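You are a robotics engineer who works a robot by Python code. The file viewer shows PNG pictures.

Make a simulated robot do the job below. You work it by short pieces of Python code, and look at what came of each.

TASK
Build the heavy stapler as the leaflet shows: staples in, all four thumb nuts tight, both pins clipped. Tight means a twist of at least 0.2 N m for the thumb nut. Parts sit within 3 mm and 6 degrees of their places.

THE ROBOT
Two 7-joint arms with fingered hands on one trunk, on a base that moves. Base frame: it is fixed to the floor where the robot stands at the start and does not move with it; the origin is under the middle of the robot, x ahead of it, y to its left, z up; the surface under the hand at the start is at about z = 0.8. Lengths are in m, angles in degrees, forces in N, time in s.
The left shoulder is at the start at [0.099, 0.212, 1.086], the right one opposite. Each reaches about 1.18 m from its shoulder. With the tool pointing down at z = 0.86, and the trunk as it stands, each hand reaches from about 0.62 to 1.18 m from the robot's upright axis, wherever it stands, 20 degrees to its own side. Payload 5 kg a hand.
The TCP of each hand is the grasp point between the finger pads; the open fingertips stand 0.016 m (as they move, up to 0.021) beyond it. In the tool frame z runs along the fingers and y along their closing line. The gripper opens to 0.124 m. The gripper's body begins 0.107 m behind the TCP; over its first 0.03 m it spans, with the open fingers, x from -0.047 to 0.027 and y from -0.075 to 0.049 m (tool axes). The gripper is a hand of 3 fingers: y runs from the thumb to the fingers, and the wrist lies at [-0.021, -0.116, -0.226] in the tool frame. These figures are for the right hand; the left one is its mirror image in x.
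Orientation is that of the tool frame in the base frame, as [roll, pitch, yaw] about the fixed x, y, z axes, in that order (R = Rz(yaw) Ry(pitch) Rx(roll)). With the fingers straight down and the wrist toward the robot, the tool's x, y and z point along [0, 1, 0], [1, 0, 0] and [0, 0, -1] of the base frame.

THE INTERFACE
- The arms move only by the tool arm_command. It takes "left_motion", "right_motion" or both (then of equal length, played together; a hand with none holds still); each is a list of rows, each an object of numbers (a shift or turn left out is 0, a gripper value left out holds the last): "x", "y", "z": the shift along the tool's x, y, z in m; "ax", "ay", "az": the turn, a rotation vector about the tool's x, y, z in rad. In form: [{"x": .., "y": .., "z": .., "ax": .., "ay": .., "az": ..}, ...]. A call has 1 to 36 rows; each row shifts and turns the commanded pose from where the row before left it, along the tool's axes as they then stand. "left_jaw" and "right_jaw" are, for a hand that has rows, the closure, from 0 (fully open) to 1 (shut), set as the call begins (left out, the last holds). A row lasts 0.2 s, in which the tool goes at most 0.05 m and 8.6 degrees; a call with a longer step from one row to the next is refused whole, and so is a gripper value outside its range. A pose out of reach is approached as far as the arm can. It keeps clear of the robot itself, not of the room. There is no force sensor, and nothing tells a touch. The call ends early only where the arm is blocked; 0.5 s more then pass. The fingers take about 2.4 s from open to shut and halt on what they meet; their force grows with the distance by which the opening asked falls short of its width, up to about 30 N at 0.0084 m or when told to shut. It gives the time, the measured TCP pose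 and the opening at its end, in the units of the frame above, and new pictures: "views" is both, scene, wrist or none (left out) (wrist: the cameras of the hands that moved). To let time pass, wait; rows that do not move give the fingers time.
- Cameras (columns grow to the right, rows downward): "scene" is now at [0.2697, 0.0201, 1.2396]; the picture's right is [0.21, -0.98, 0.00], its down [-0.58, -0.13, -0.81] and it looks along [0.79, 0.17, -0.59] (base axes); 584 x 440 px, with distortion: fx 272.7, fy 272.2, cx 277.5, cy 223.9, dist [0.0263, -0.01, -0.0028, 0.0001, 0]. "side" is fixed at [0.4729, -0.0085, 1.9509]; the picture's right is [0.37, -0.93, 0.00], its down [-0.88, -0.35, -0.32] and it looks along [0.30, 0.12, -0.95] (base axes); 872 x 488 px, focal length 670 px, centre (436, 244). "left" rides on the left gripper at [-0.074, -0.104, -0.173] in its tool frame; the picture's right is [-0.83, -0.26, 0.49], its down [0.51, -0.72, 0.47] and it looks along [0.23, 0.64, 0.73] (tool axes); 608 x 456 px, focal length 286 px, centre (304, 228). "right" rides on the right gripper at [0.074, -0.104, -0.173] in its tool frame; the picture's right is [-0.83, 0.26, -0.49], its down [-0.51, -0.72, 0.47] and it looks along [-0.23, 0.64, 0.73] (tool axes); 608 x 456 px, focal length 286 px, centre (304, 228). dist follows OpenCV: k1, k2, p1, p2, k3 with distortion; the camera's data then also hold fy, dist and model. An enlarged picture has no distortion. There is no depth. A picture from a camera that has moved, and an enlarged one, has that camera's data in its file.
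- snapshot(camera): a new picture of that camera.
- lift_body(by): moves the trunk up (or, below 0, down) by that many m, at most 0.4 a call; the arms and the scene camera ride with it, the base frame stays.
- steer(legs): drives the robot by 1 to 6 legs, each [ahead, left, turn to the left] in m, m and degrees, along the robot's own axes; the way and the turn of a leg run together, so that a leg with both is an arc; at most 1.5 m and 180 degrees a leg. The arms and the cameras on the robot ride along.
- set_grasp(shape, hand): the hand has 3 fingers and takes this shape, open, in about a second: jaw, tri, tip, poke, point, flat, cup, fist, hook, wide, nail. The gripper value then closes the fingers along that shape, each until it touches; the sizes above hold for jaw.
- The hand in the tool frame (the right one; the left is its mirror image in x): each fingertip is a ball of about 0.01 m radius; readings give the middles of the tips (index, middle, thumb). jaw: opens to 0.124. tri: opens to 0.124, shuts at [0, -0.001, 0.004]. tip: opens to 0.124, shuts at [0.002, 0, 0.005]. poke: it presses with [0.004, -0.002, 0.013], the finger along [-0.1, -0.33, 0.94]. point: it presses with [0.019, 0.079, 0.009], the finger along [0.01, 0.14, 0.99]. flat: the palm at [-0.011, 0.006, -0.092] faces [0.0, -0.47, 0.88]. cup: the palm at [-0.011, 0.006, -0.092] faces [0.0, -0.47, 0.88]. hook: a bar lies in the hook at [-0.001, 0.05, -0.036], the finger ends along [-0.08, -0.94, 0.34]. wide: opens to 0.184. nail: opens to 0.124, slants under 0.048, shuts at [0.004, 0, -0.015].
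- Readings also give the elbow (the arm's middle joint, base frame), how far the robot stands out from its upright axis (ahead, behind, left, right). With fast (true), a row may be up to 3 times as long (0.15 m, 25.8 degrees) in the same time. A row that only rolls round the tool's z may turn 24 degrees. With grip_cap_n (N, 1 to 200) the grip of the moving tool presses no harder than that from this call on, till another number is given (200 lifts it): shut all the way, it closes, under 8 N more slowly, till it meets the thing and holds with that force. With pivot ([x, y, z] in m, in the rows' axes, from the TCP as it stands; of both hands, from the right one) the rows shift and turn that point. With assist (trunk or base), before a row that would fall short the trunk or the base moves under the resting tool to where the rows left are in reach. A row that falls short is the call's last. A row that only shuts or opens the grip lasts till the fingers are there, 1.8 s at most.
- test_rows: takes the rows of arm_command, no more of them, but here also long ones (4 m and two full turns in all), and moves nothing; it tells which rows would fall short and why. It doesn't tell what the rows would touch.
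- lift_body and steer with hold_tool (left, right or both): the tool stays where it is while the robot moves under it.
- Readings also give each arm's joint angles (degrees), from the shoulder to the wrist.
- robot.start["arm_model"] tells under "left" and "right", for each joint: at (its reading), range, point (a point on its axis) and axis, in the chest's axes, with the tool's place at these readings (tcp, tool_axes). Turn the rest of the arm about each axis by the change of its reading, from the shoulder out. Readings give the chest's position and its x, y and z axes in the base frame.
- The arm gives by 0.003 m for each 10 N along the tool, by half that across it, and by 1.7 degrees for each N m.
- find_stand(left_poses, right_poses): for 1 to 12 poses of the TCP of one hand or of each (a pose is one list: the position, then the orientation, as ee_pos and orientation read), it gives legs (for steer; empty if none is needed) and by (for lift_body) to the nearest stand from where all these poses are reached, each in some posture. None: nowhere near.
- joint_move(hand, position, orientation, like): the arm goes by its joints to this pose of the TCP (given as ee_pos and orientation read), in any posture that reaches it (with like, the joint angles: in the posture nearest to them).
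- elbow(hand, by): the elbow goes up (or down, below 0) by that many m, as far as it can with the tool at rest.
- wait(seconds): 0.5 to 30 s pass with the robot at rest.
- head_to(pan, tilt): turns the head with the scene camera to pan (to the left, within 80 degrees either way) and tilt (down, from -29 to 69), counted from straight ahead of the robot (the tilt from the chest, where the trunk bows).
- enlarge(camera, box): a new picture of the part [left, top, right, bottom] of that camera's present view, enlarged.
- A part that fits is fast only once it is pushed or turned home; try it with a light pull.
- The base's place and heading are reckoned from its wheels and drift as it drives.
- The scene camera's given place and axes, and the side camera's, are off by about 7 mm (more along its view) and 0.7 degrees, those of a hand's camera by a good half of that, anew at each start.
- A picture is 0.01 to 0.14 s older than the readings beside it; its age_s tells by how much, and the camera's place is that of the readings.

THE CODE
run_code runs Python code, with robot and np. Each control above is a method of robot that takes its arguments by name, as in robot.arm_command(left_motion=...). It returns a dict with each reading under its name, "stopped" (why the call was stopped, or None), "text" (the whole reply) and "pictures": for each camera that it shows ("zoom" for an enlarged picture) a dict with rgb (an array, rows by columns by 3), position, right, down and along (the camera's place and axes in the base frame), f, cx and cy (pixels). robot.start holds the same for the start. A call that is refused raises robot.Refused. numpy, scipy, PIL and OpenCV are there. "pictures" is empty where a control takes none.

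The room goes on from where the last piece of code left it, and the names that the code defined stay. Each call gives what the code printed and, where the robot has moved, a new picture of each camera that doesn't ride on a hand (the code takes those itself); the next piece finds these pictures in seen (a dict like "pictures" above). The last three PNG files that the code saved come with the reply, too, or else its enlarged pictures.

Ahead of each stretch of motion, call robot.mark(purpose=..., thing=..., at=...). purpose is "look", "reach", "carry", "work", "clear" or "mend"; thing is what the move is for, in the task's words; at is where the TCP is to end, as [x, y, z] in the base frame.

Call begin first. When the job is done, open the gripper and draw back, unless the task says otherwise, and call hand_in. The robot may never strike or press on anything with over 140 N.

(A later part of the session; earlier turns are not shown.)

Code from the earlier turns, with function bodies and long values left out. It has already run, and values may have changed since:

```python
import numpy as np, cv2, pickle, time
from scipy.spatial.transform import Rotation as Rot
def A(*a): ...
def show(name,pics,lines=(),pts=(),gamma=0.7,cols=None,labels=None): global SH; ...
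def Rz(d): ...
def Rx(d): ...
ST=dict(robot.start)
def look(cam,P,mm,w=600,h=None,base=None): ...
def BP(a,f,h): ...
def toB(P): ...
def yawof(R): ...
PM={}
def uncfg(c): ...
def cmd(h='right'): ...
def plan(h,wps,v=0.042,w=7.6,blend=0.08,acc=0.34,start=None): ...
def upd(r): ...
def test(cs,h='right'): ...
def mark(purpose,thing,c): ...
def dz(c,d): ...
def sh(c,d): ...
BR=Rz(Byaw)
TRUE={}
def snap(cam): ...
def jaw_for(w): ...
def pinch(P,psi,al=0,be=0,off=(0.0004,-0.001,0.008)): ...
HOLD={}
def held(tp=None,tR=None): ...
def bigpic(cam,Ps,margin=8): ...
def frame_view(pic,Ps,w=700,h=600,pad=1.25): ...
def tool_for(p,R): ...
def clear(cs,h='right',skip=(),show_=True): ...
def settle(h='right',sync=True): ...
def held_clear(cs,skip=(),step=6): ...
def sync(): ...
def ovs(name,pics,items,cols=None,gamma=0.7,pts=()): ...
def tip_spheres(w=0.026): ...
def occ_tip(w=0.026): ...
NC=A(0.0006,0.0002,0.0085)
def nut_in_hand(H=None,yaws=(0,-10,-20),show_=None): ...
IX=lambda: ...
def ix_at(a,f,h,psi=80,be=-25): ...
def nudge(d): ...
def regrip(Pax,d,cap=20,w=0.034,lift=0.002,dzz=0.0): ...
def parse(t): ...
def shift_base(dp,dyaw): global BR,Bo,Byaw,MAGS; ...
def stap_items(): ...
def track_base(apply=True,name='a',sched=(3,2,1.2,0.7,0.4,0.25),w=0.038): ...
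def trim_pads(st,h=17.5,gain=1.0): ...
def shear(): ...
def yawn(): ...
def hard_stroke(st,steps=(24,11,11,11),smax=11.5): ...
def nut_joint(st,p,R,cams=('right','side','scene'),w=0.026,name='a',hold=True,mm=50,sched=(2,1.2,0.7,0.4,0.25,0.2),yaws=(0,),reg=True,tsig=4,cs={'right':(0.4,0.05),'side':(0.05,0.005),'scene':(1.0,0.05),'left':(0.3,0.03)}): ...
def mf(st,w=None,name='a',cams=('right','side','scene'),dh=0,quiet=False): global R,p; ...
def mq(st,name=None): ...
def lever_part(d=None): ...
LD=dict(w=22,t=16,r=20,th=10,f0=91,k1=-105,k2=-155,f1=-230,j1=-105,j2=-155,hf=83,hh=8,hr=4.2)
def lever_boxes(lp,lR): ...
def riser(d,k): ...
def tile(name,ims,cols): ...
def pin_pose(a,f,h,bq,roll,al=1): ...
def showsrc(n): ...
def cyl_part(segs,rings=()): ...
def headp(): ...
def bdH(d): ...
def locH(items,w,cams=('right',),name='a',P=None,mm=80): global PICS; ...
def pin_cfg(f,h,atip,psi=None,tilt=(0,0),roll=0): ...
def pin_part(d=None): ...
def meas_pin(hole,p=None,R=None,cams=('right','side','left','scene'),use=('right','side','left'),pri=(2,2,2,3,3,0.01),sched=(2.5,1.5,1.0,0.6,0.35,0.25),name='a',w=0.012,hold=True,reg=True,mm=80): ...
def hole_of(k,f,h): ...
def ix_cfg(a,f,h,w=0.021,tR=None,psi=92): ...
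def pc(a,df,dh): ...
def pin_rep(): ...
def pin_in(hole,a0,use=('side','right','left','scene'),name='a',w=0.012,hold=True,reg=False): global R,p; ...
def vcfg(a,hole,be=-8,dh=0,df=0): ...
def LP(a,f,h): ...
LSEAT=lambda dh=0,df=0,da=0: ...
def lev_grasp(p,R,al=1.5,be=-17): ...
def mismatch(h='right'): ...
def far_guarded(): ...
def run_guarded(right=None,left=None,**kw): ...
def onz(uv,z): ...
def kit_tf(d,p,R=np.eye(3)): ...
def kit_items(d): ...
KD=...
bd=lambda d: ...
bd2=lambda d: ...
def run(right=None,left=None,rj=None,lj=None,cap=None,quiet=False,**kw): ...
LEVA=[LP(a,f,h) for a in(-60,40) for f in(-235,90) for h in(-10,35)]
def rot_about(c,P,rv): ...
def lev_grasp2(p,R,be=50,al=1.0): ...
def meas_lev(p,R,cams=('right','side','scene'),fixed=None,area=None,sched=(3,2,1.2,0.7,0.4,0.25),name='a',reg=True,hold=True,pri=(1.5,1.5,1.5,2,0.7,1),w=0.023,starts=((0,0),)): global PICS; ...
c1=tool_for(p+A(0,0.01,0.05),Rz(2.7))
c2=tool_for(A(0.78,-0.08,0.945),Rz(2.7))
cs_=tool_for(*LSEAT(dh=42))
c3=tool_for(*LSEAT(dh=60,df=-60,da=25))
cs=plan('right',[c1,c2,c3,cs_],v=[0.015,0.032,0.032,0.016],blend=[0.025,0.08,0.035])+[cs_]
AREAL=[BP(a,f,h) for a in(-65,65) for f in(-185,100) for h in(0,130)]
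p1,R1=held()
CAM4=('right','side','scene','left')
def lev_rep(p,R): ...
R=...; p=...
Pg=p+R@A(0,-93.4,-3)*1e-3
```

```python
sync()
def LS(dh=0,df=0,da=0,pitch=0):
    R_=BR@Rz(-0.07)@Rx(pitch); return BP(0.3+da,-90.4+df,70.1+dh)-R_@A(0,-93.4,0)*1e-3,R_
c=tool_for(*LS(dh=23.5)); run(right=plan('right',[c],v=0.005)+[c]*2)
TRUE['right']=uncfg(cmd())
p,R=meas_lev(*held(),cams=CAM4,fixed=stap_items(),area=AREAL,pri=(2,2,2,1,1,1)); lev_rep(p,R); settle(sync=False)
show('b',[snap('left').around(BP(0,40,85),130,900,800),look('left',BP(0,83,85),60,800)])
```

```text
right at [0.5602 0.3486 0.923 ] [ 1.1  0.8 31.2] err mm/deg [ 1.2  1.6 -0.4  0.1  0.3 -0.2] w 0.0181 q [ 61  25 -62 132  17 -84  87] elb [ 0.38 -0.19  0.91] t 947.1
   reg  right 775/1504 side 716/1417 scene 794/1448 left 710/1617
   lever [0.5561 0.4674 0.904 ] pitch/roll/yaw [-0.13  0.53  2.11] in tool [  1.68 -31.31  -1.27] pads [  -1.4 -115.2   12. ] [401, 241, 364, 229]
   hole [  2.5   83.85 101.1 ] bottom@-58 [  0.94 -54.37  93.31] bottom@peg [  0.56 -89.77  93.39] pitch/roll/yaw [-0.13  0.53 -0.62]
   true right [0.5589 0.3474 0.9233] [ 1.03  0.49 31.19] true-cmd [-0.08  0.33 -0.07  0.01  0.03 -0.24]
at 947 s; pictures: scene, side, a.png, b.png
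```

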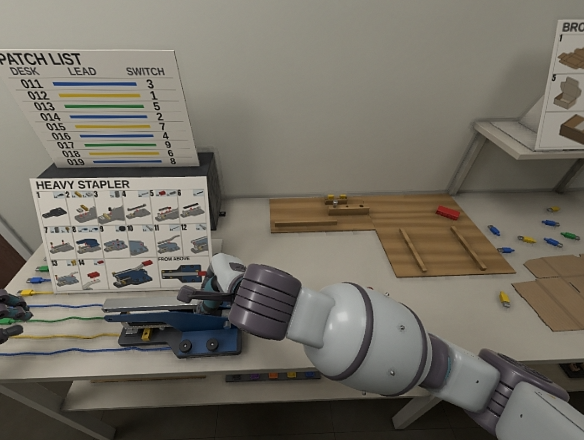

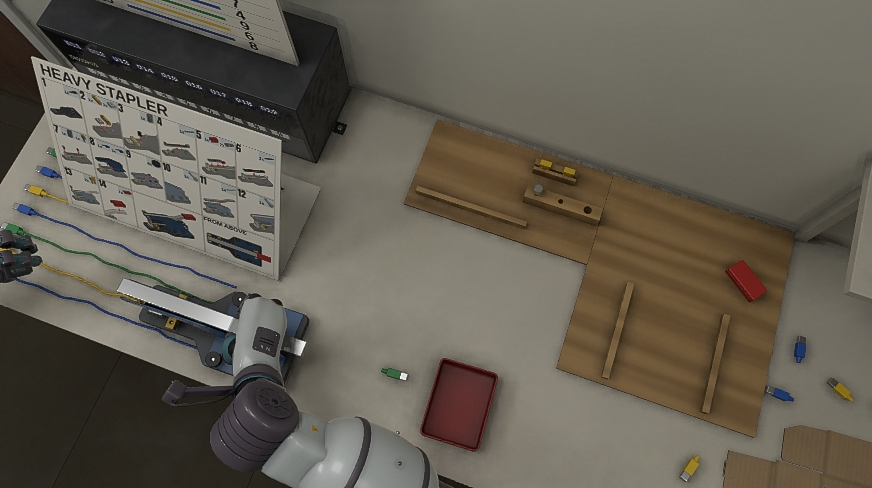

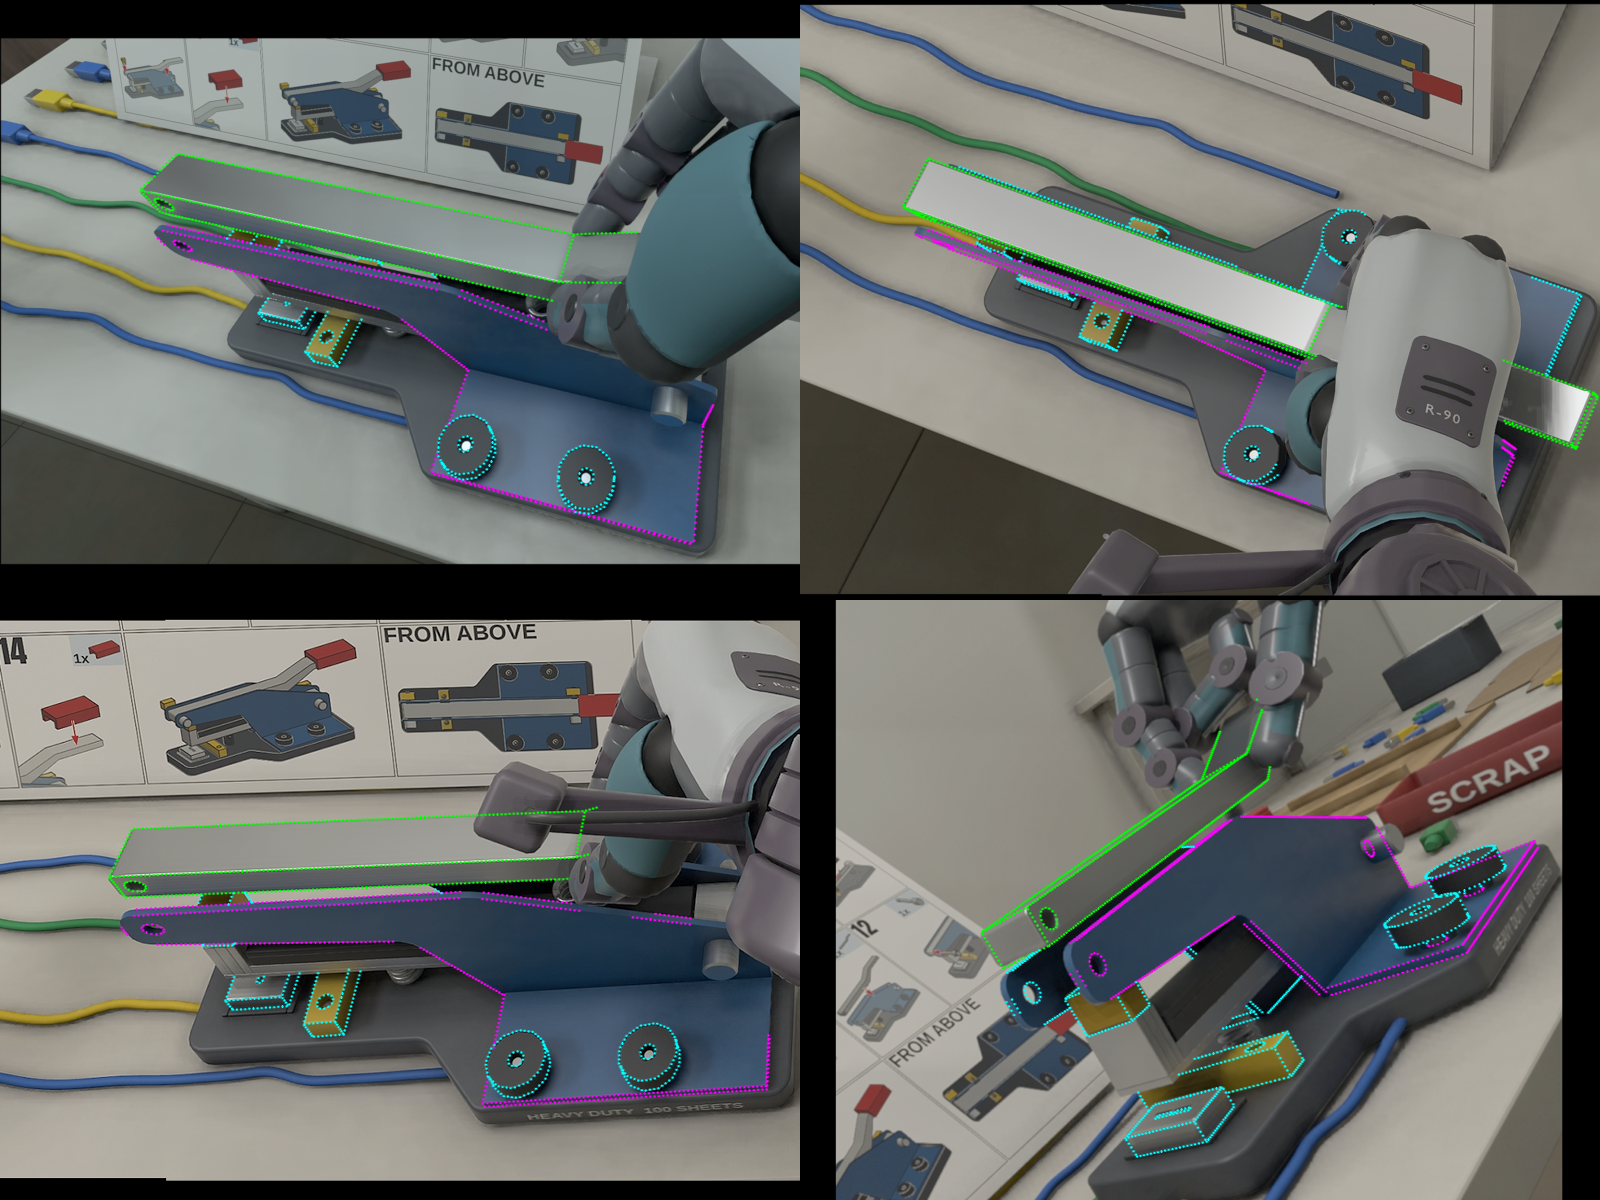

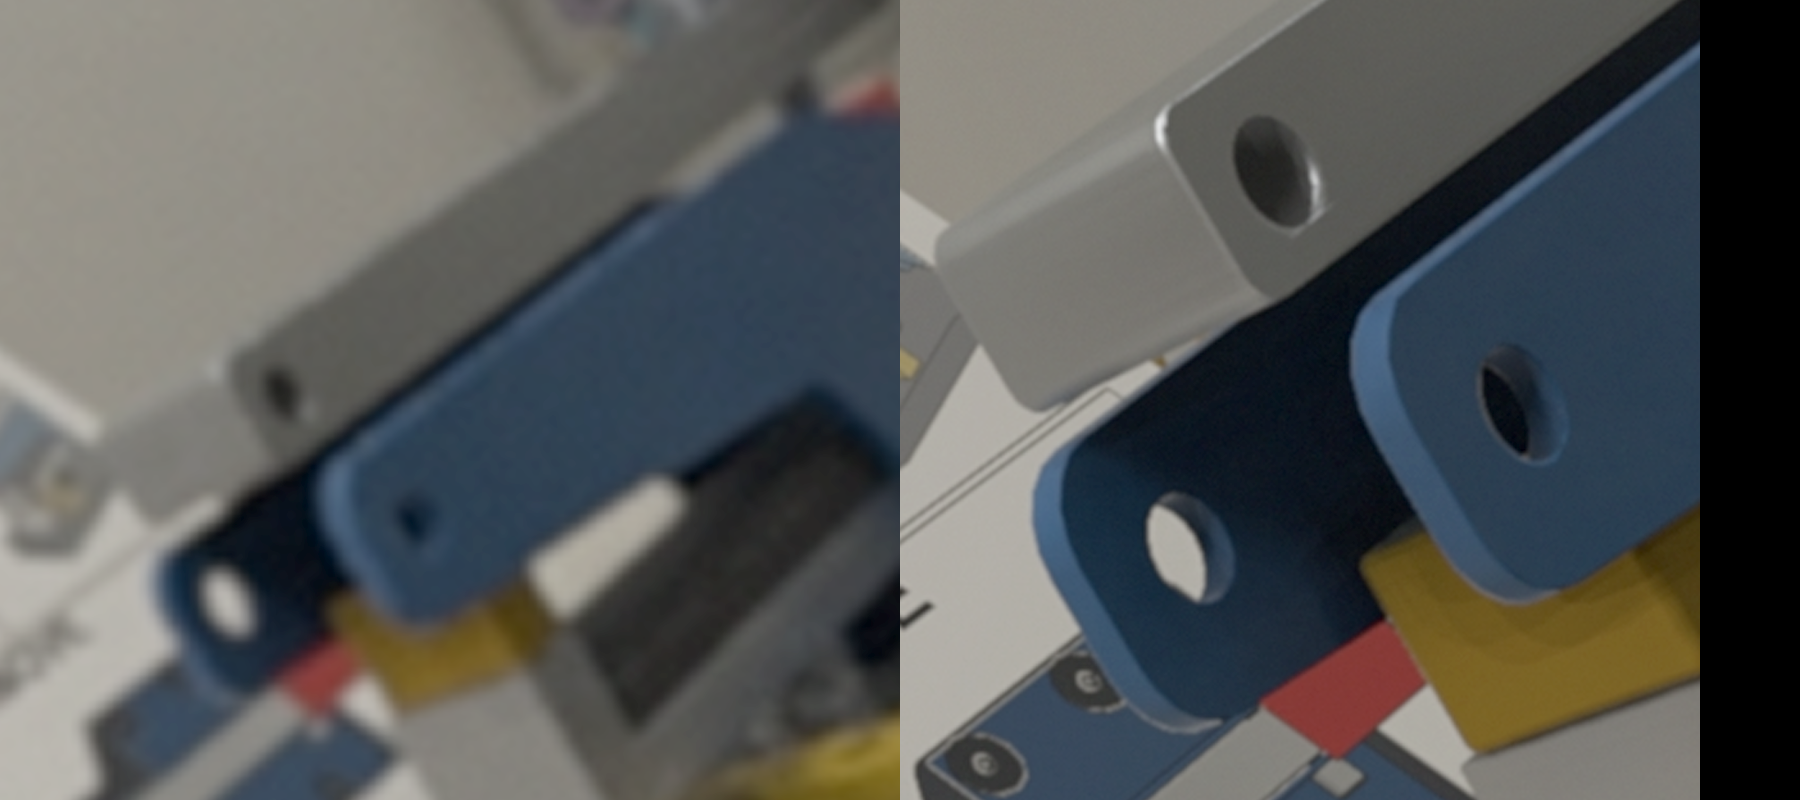

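```python
sync()
def LS(dh=0,df=0,da=0,pitch=0,yaw=-0.07):
    R_=BR@Rz(yaw)@Rx(pitch); return BP(0.3+da,-90.4+df,70.1+dh)-R_@A(0,-93.4,0)*1e-3,R_
ca=tool_for(*LS(dh=23,yaw=0.1,da=-0.1,df=-0.2)); c=tool_for(*LS(dh=10,yaw=0.1,da=-0.1,df=-0.2))
run(right=[ca]+plan('right',[c],start=ca,v=0.003)+[c])
TRUE['right']=uncfg(cmd())
p,R=meas_lev(*held(),cams=CAM4,fixed=stap_items(),area=AREAL,pri=(2,2,2,1,1,1),starts=((0,0),(0.8,0))); lev_rep(p,R); settle(sync=False)
show('b',[look('right',BP(0,-90,75),70,800),look('left',BP(0,83,82),60,800)])
```

```text
right at [0.5608 0.346  0.9094] [ 1.7  1.3 31.3] err mm/deg [ 2.1 -0.5 -0.5 -0.1  0.3 -0. ] w 0.0181 q [ 61  26 -63 131  16 -82  87] elb [ 0.37 -0.19  0.91] t 948.6
   reg  right 852/1487 side 838/1443 scene 833/1427 left 694/1618
   lever [0.555  0.4665 0.8913] pitch/roll/yaw [ 0.06 -0.1   2.57] in tool [  1.44 -31.28  -1.23] pads [  -1.3 -115.3   12. ] [296, 398, 223, 186]
   hole [ 0.64 83.02 88.66] bottom@-58 [  0.28 -55.18  80.42] bottom@peg [  0.18 -90.58  80.38] pitch/roll/yaw [ 0.06 -0.1  -0.16]
   true right [0.5586 0.3464 0.9101] [ 1.52  0.91 31.36] true-cmd [-0.12 -0.06  0.18 -0.22 -0.11  0.03]
at 949 s; pictures: scene, side, a.png, b.png
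```

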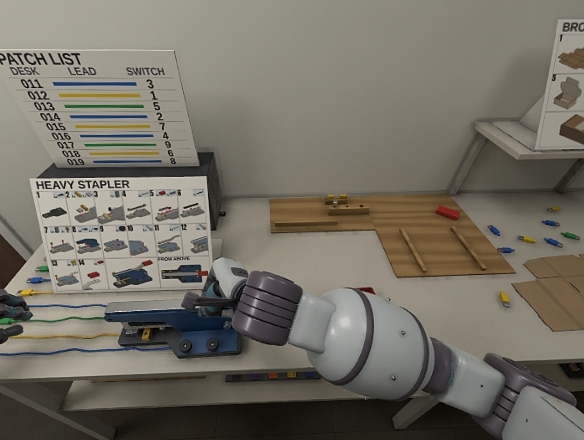

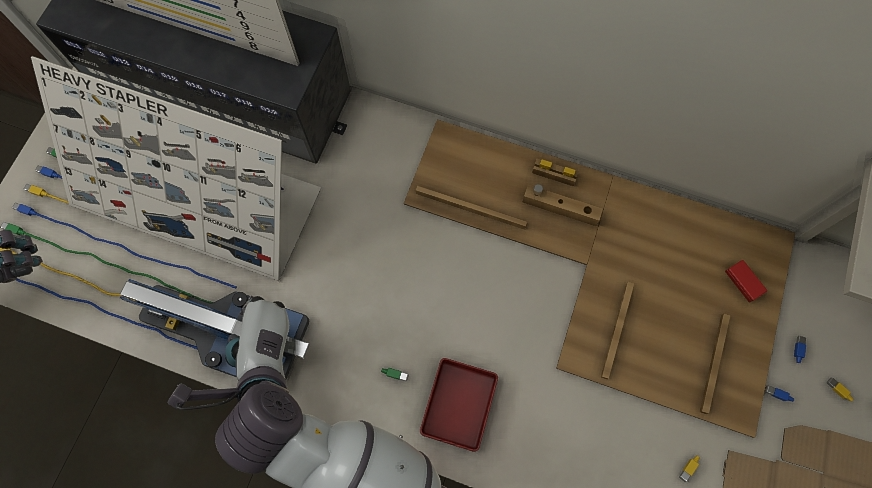

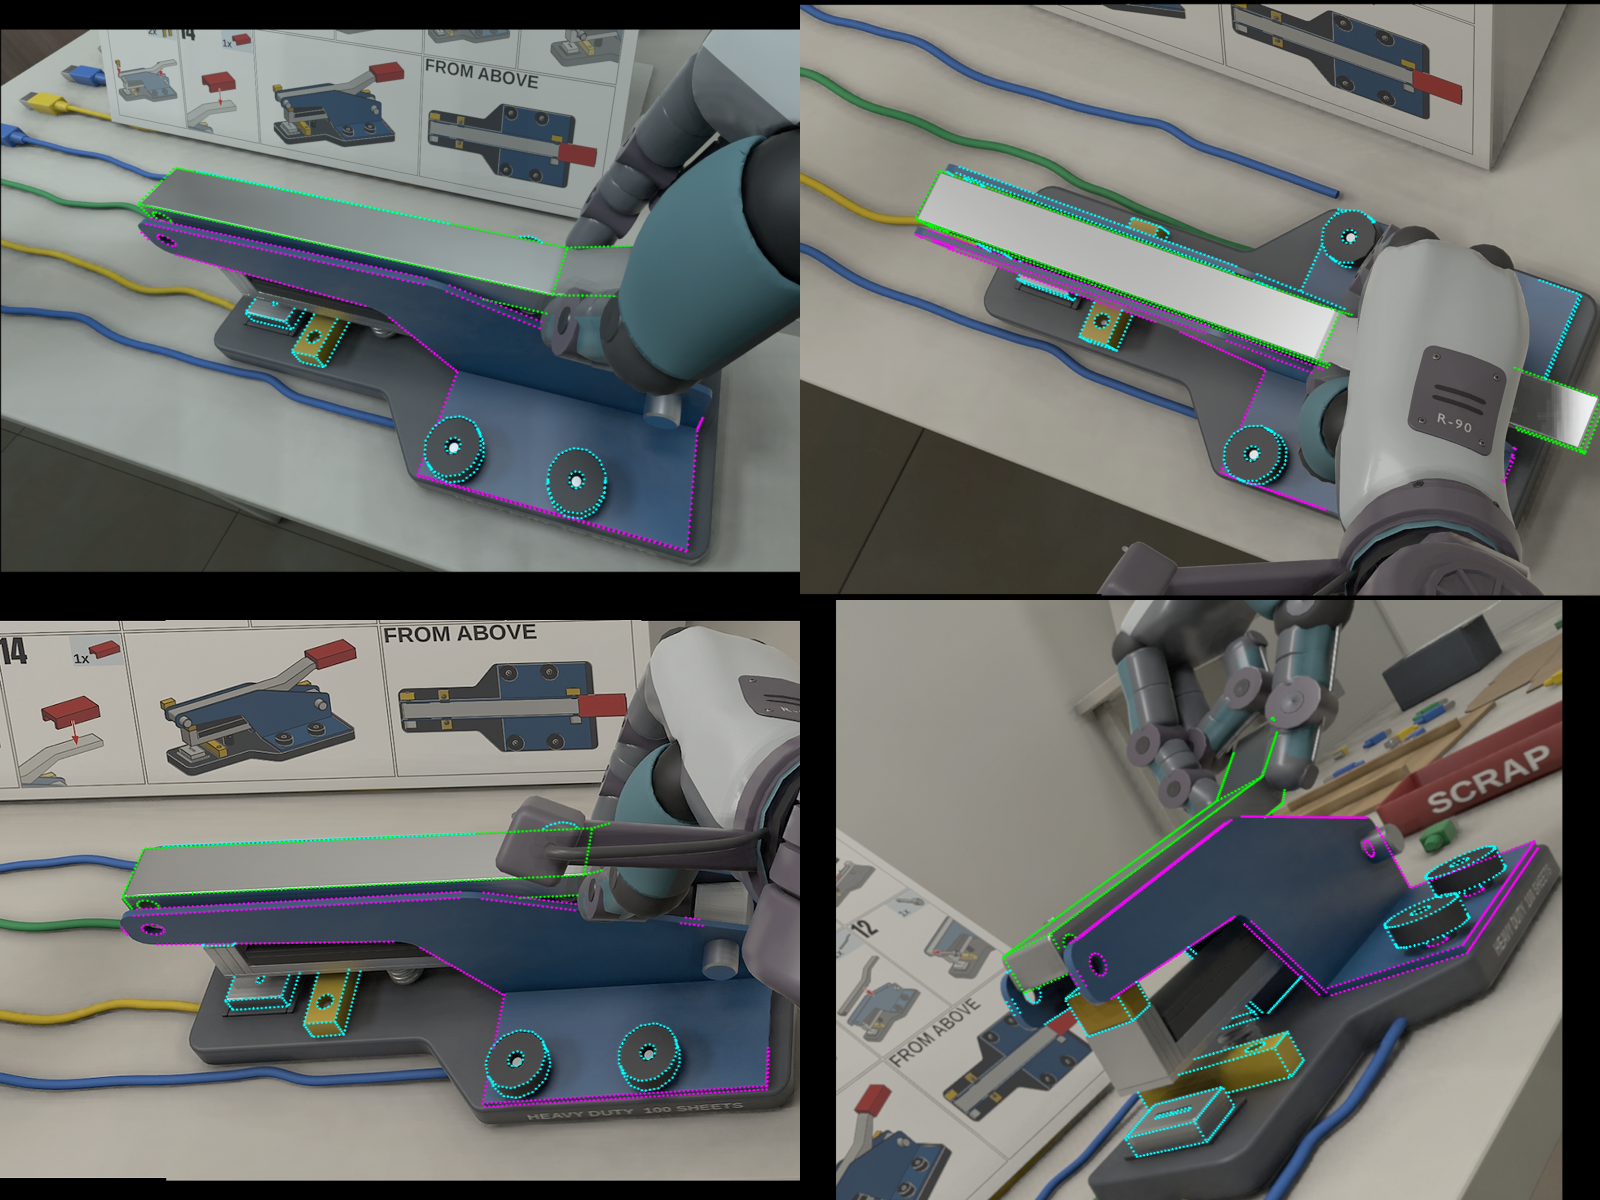

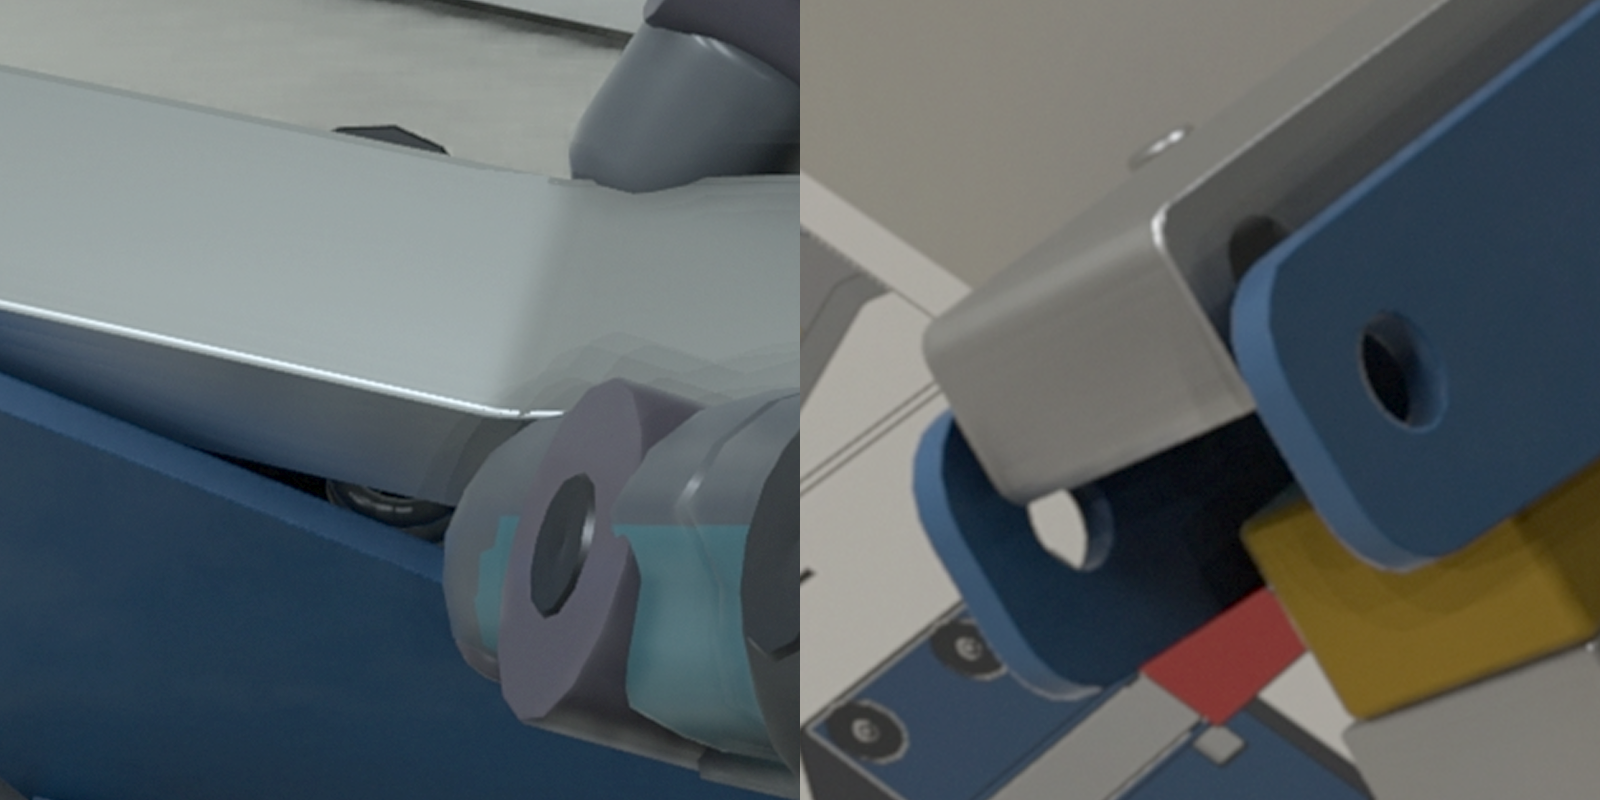

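```python
sync(); c=dz(cmd(),-0.0112); run(right=plan('right',[c],v=0.0022)+[c])
TRUE['right']=uncfg(cmd())
p,R=meas_lev(*held(),cams=CAM4,fixed=stap_items(),area=AREAL,pri=(2,2,2,1,1,1),starts=((0,0),(0.8,0),(-0.8,0))); lev_rep(p,R); settle(sync=False)
show('b',[look('right',BP(0,70,78),60,800),look('left',BP(0,83,78),60,800)])
```

```text
right at [0.56   0.3482 0.8985] [ 1.6  1.4 31.3] err mm/deg [ 1.4  1.8 -0.4  0.1  0.5 -0. ] w 0.0181 q [ 60  26 -64 131  15 -80  87] elb [ 0.36 -0.19  0.91] t 950.1
   reg  right 1018/1451 side 954/1458 scene 925/1414 left 784/1617
   lever [0.556  0.467  0.8805] pitch/roll/yaw [ 0.28 -4.21  2.68] in tool [ -2.48 -31.07  -1.41] pads [  -2.1 -115.5   13. ] [96, 363, 103, 135]
   hole [ 0.95 83.41 78.17] bottom@-58 [  1.5  -54.76  69.42] bottom@peg [  1.49 -90.16  69.25] pitch/roll/yaw [ 0.28 -4.21 -0.04]
   true right [0.5583 0.3465 0.8997] [ 1.49  1.   31.37] true-cmd [-0.32  0.11  0.79 -0.03  0.09  0.02]
at 950 s; pictures: scene, side, a.png, b.png
```

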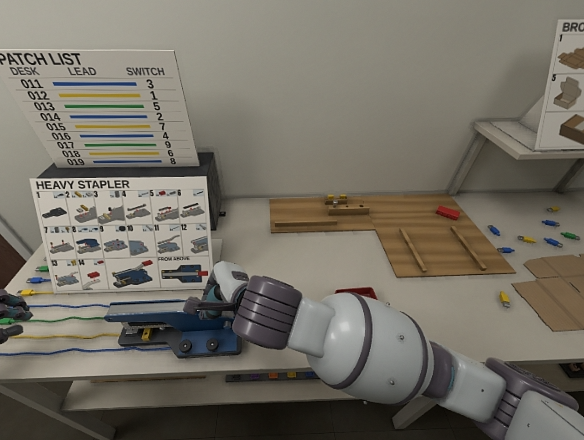

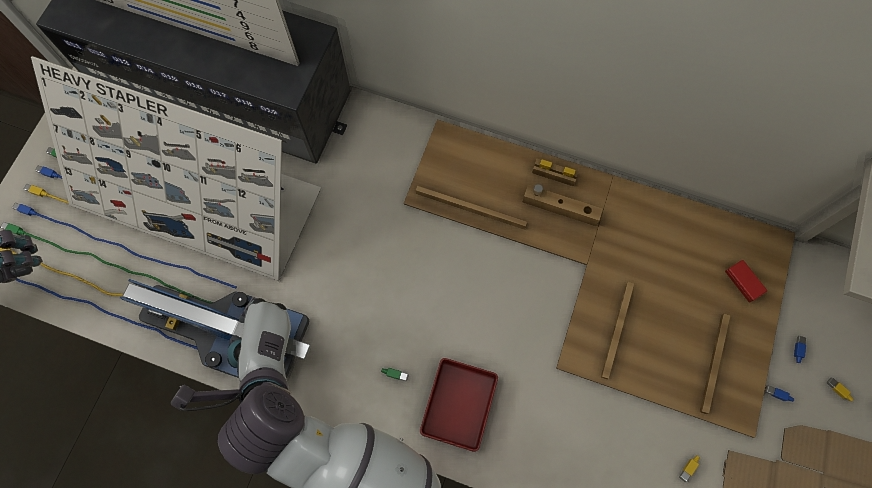

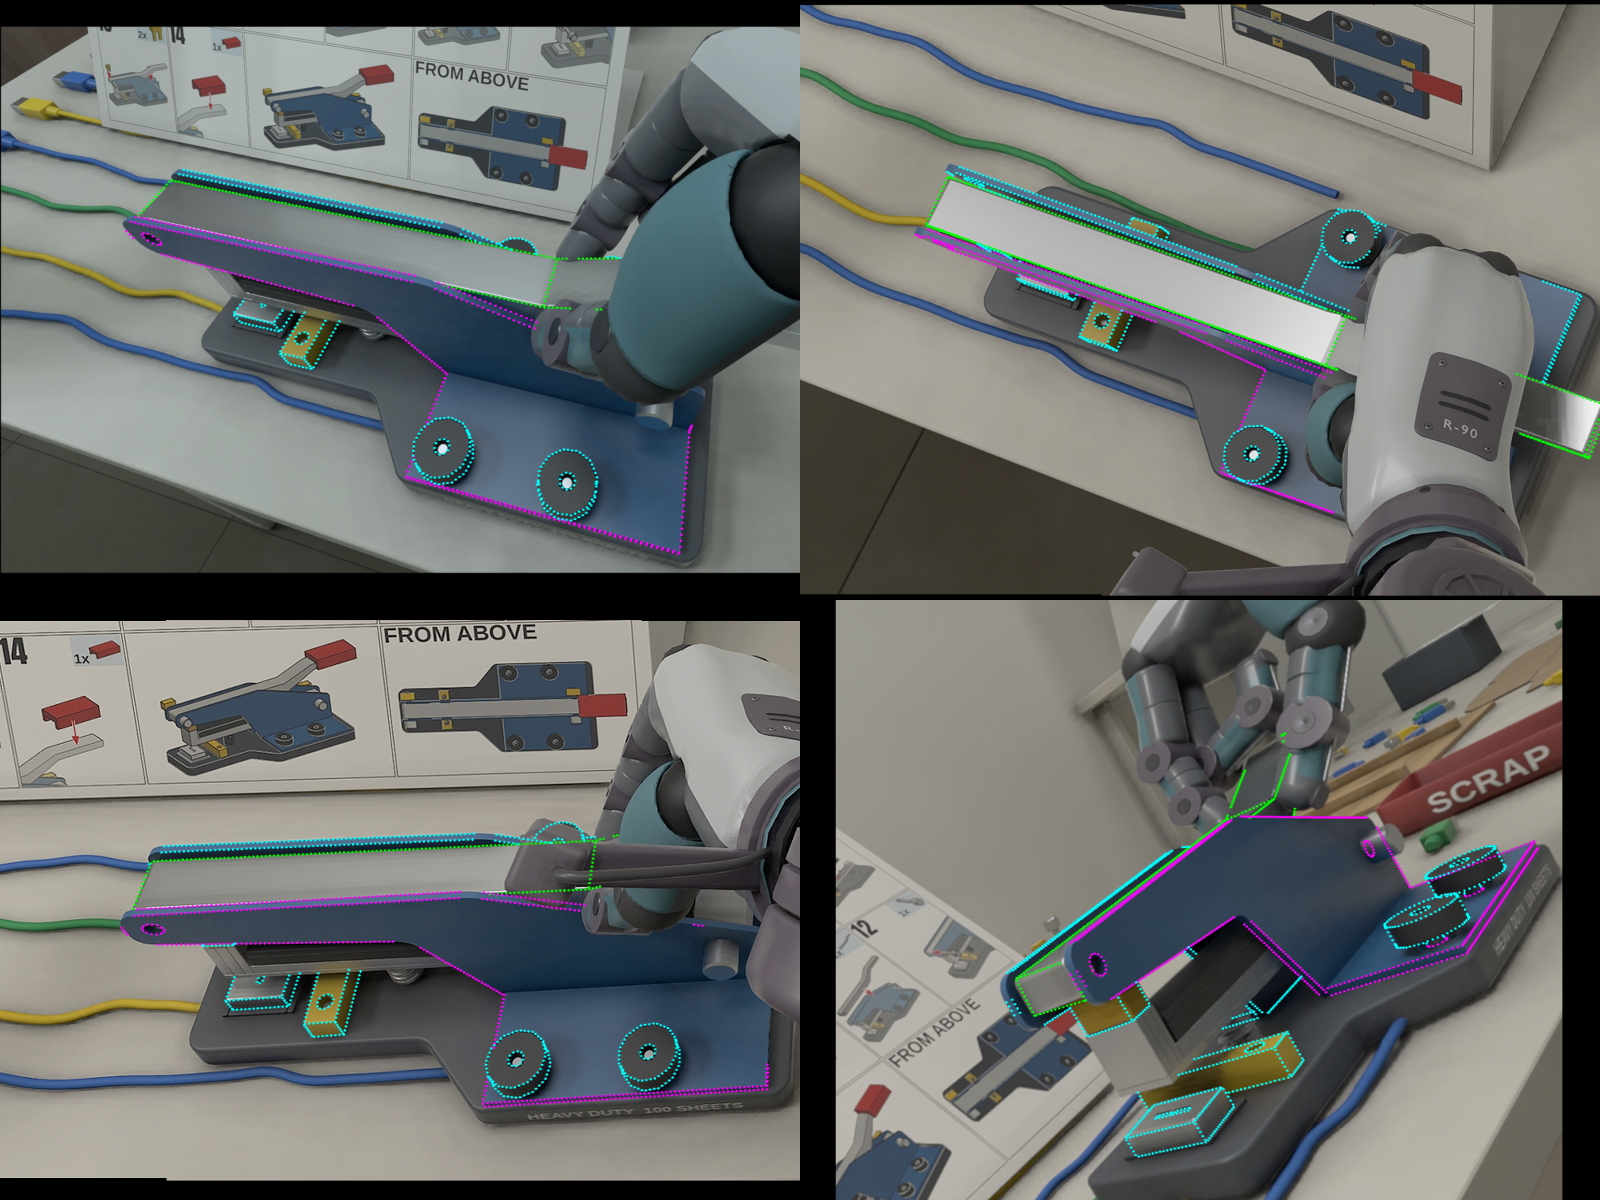

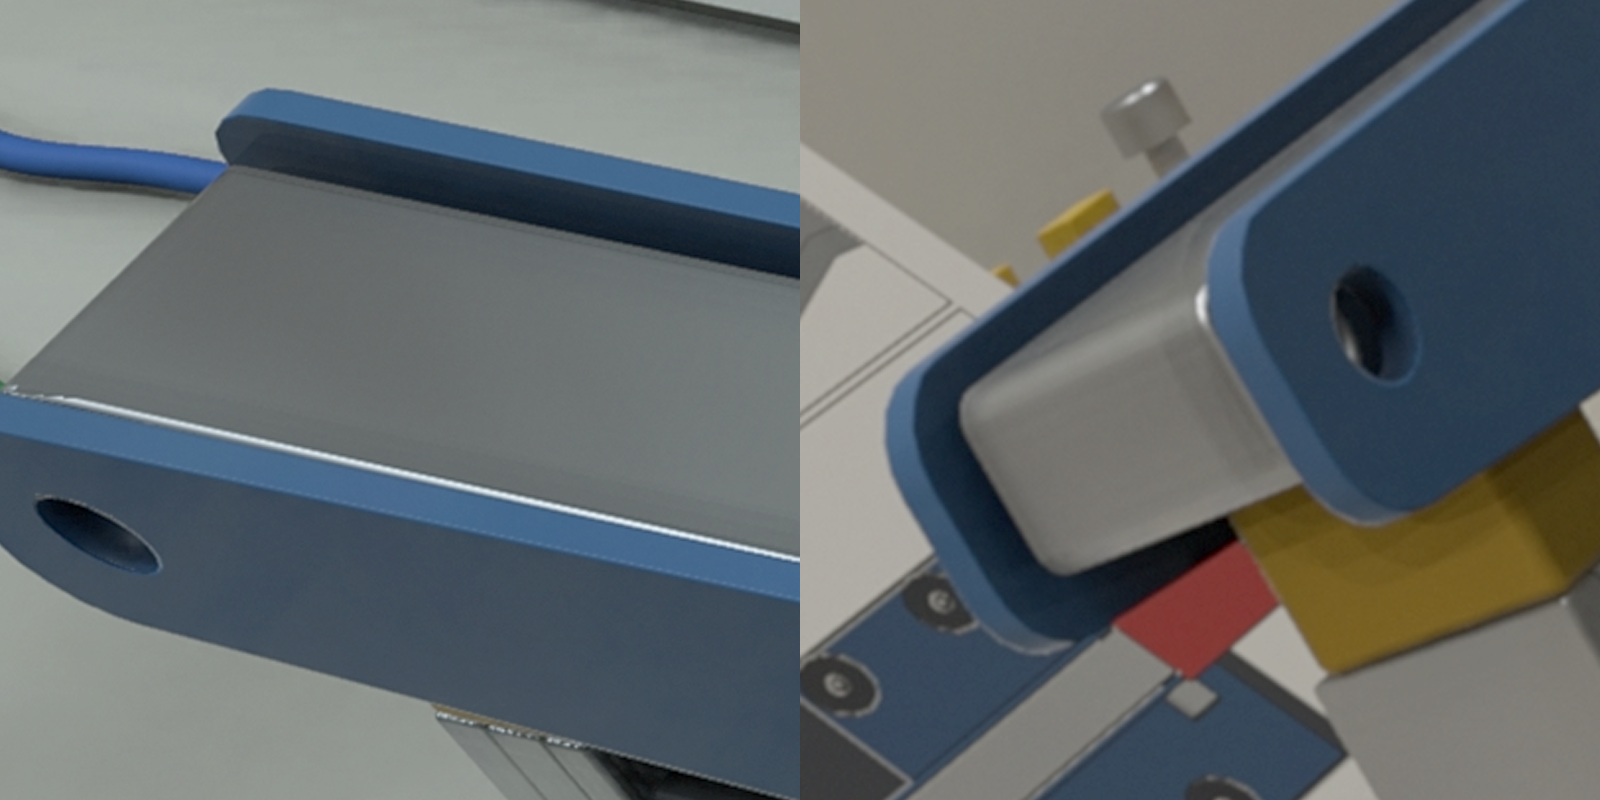

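```python
sync(); c0=cmd(); pp0=uncfg(c0)[0]+uncfg(c0)[1]@NC
ca=dz(rot_about(c0,pp0,BR@A(-6,0,0)),-0.0008); print(ca)
mark('clear','lever',dz(ca,0.05)); run(right=plan('right',[ca],v=0.003),quiet=True)
_,bp,bR=kit_items(KD)[0]; print(bp,yawof(bR))
GB=bp+bR@A(0,-0.112,0.0205); gb=pinch(GB,yawof(bR),1.5,0,off=NC); hb=dz(gb,0.04); print(gb)
c1=dz(ca,0.03); c2=sh(ca,A(0.03,-0.03,0.075)); c3=(c2+hb)/2; c3[2]=0.96
cs=[cmd()]*2+plan('right',[c1,c2,c3,hb],v=[0.012,0.03,0.045,0.03],blend=[0.01,0.04,0.1]); print(len(cs)); clear(cs[4:],skip=('lever',)); test(cs);
tp,tR=uncfg(ca)
for t,r,n in tip_spheres(0.04): print(n,np.round(toB(tp+tR@t)),end='; ')
```

```text
[ 0.5583  0.3473  0.8993  1.6066  1.1272 25.3752]
[0.9836 0.0115 0.7998] 2.156506955899418
[ 0.9874 -0.1011  0.8288  2.1565  1.5     0.    ]
26
   clear {'wall': (0.043, 'hand6', 21), 'table': (0.074, 'elbow', 0), 'magazine': (0.029, 'tip', 0), 'frameFseat': (0.011, 'tip', 0), 'frameNseat': (0.01, 'tip', 0)} q [ 83  37 -54  70  46 -60  25] ikerr 0.0
26 rows: every row is in reach
right fingertips at the last pose, as now bent (base frame): [[1.006, -0.092, 0.865], [0.985, -0.11, 0.94], [0.97, -0.096, 0.866]]
ix tip [  28. -113.   82.]; ix dip [  40. -115.   94.]; ix mid [  45. -120.  109.]; ix pip [  48. -125.  125.]; ix prox [  42. -135.  150.]; ix mcp [  38. -145.  176.]; mi pip [  35. -150.  120.]; mi dip [   5. -145.  115.]; mi mid [  20. -147.  117.]; mi tip [  -8. -153.  135.]; mi prox [  36. -163.  141.]; mi mcp [  37. -176.  161.]; th tip [ -31. -112.   81.]; th ip [ -42. -122.  100.]; th prox [ -49. -130.  118.]; th mcp [ -54. -139.  137.]; thenar [ -46. -147.  164.]; palm [  16. -162.  173.]; palm2 [ -35. -173.  196.]; wrist0 [ -81. -204.  228.]; wrist [-124. -230.  281.]; camera [-110. -122.  274.];
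at 951 s; pictures: scene, side
```

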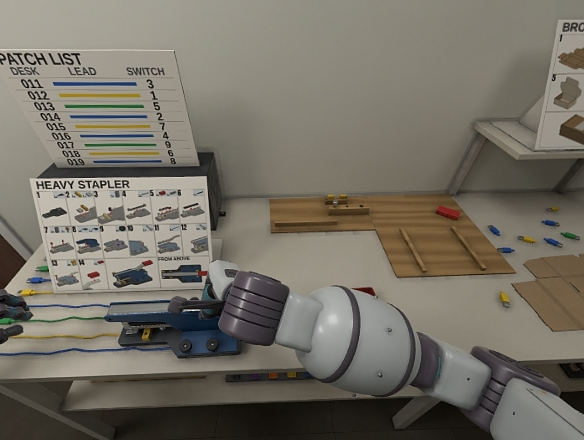

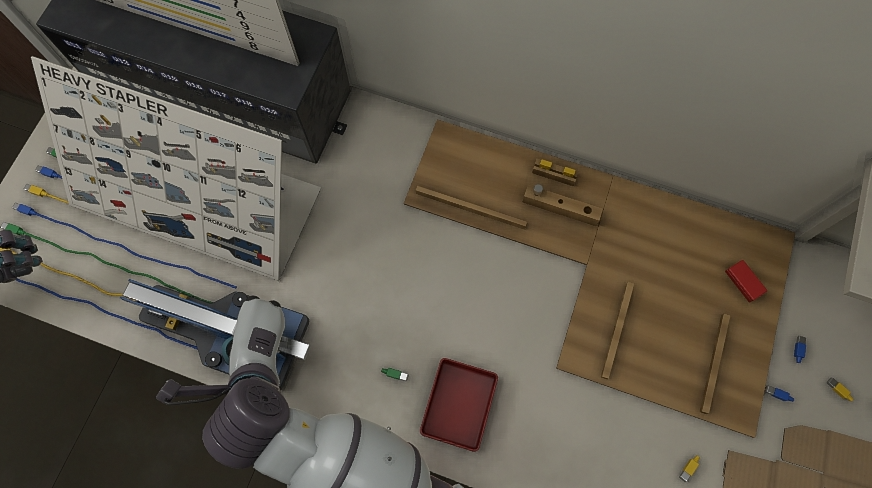

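```python
c1=dz(ca,0.035); c2=sh(ca,A(0.03,-0.03,0.08)); c3=(c2+hb)/2; c3[2]=0.97
cs=[cmd()]*2+plan('right',[c1,c2,c3,hb],v=[0.012,0.03,0.045,0.03],blend=[0.01,0.035,0.1])
k=8; run(right=cs[:k],rj=jaw_for(0.038),quiet=True); mark('mend','parts board',gb); run(right=cs[k:]); HOLD.clear()
TRUE['right']=uncfg(cmd()); occ_tip(0.038)
p,R=meas_lev(*LS(),cams=('side','scene','left'),fixed=stap_items(),area=[BP(a,f,h) for a in(-65,65) for f in(-235,100) for h in(0,110)],pri=(1,1,1,0.7,0.1,0.5),hold=False,w=0.038); lev_rep(p,R)
show('b',[look('scene',BP(-15,83,78),50,800),look('left',BP(0,83,78),60,800)])
```

```text
right at [ 0.9915 -0.0978  0.8694] [2.5 1.4 0.1] err mm/deg [ 4.1  3.3  0.6  0.3 -0.1  0.1] w 0.0410 q [ 83  36 -53  69  45 -60  24] elb [ 0.45 -0.27  1.07] t 958.9
   reg  side 1353/2140 scene 1253/1974 left 814/1618
   lever [0.5537 0.4669 0.881 ] pitch/roll/yaw [ 0.02 -0.04  3.3 ] in tool [ 1.46  0.05 -1.14] pads [ 400.8 -591.4  -20.7] [278, 423, 275]
   hole [-1.64 83.46 78.31] bottom@-58 [ -0.25 -54.74  70.15] bottom@peg [  0.1  -90.14  70.13] pitch/roll/yaw [ 0.02 -0.04  0.57]
at 959 s; pictures: scene, side, a.png, b.png
```

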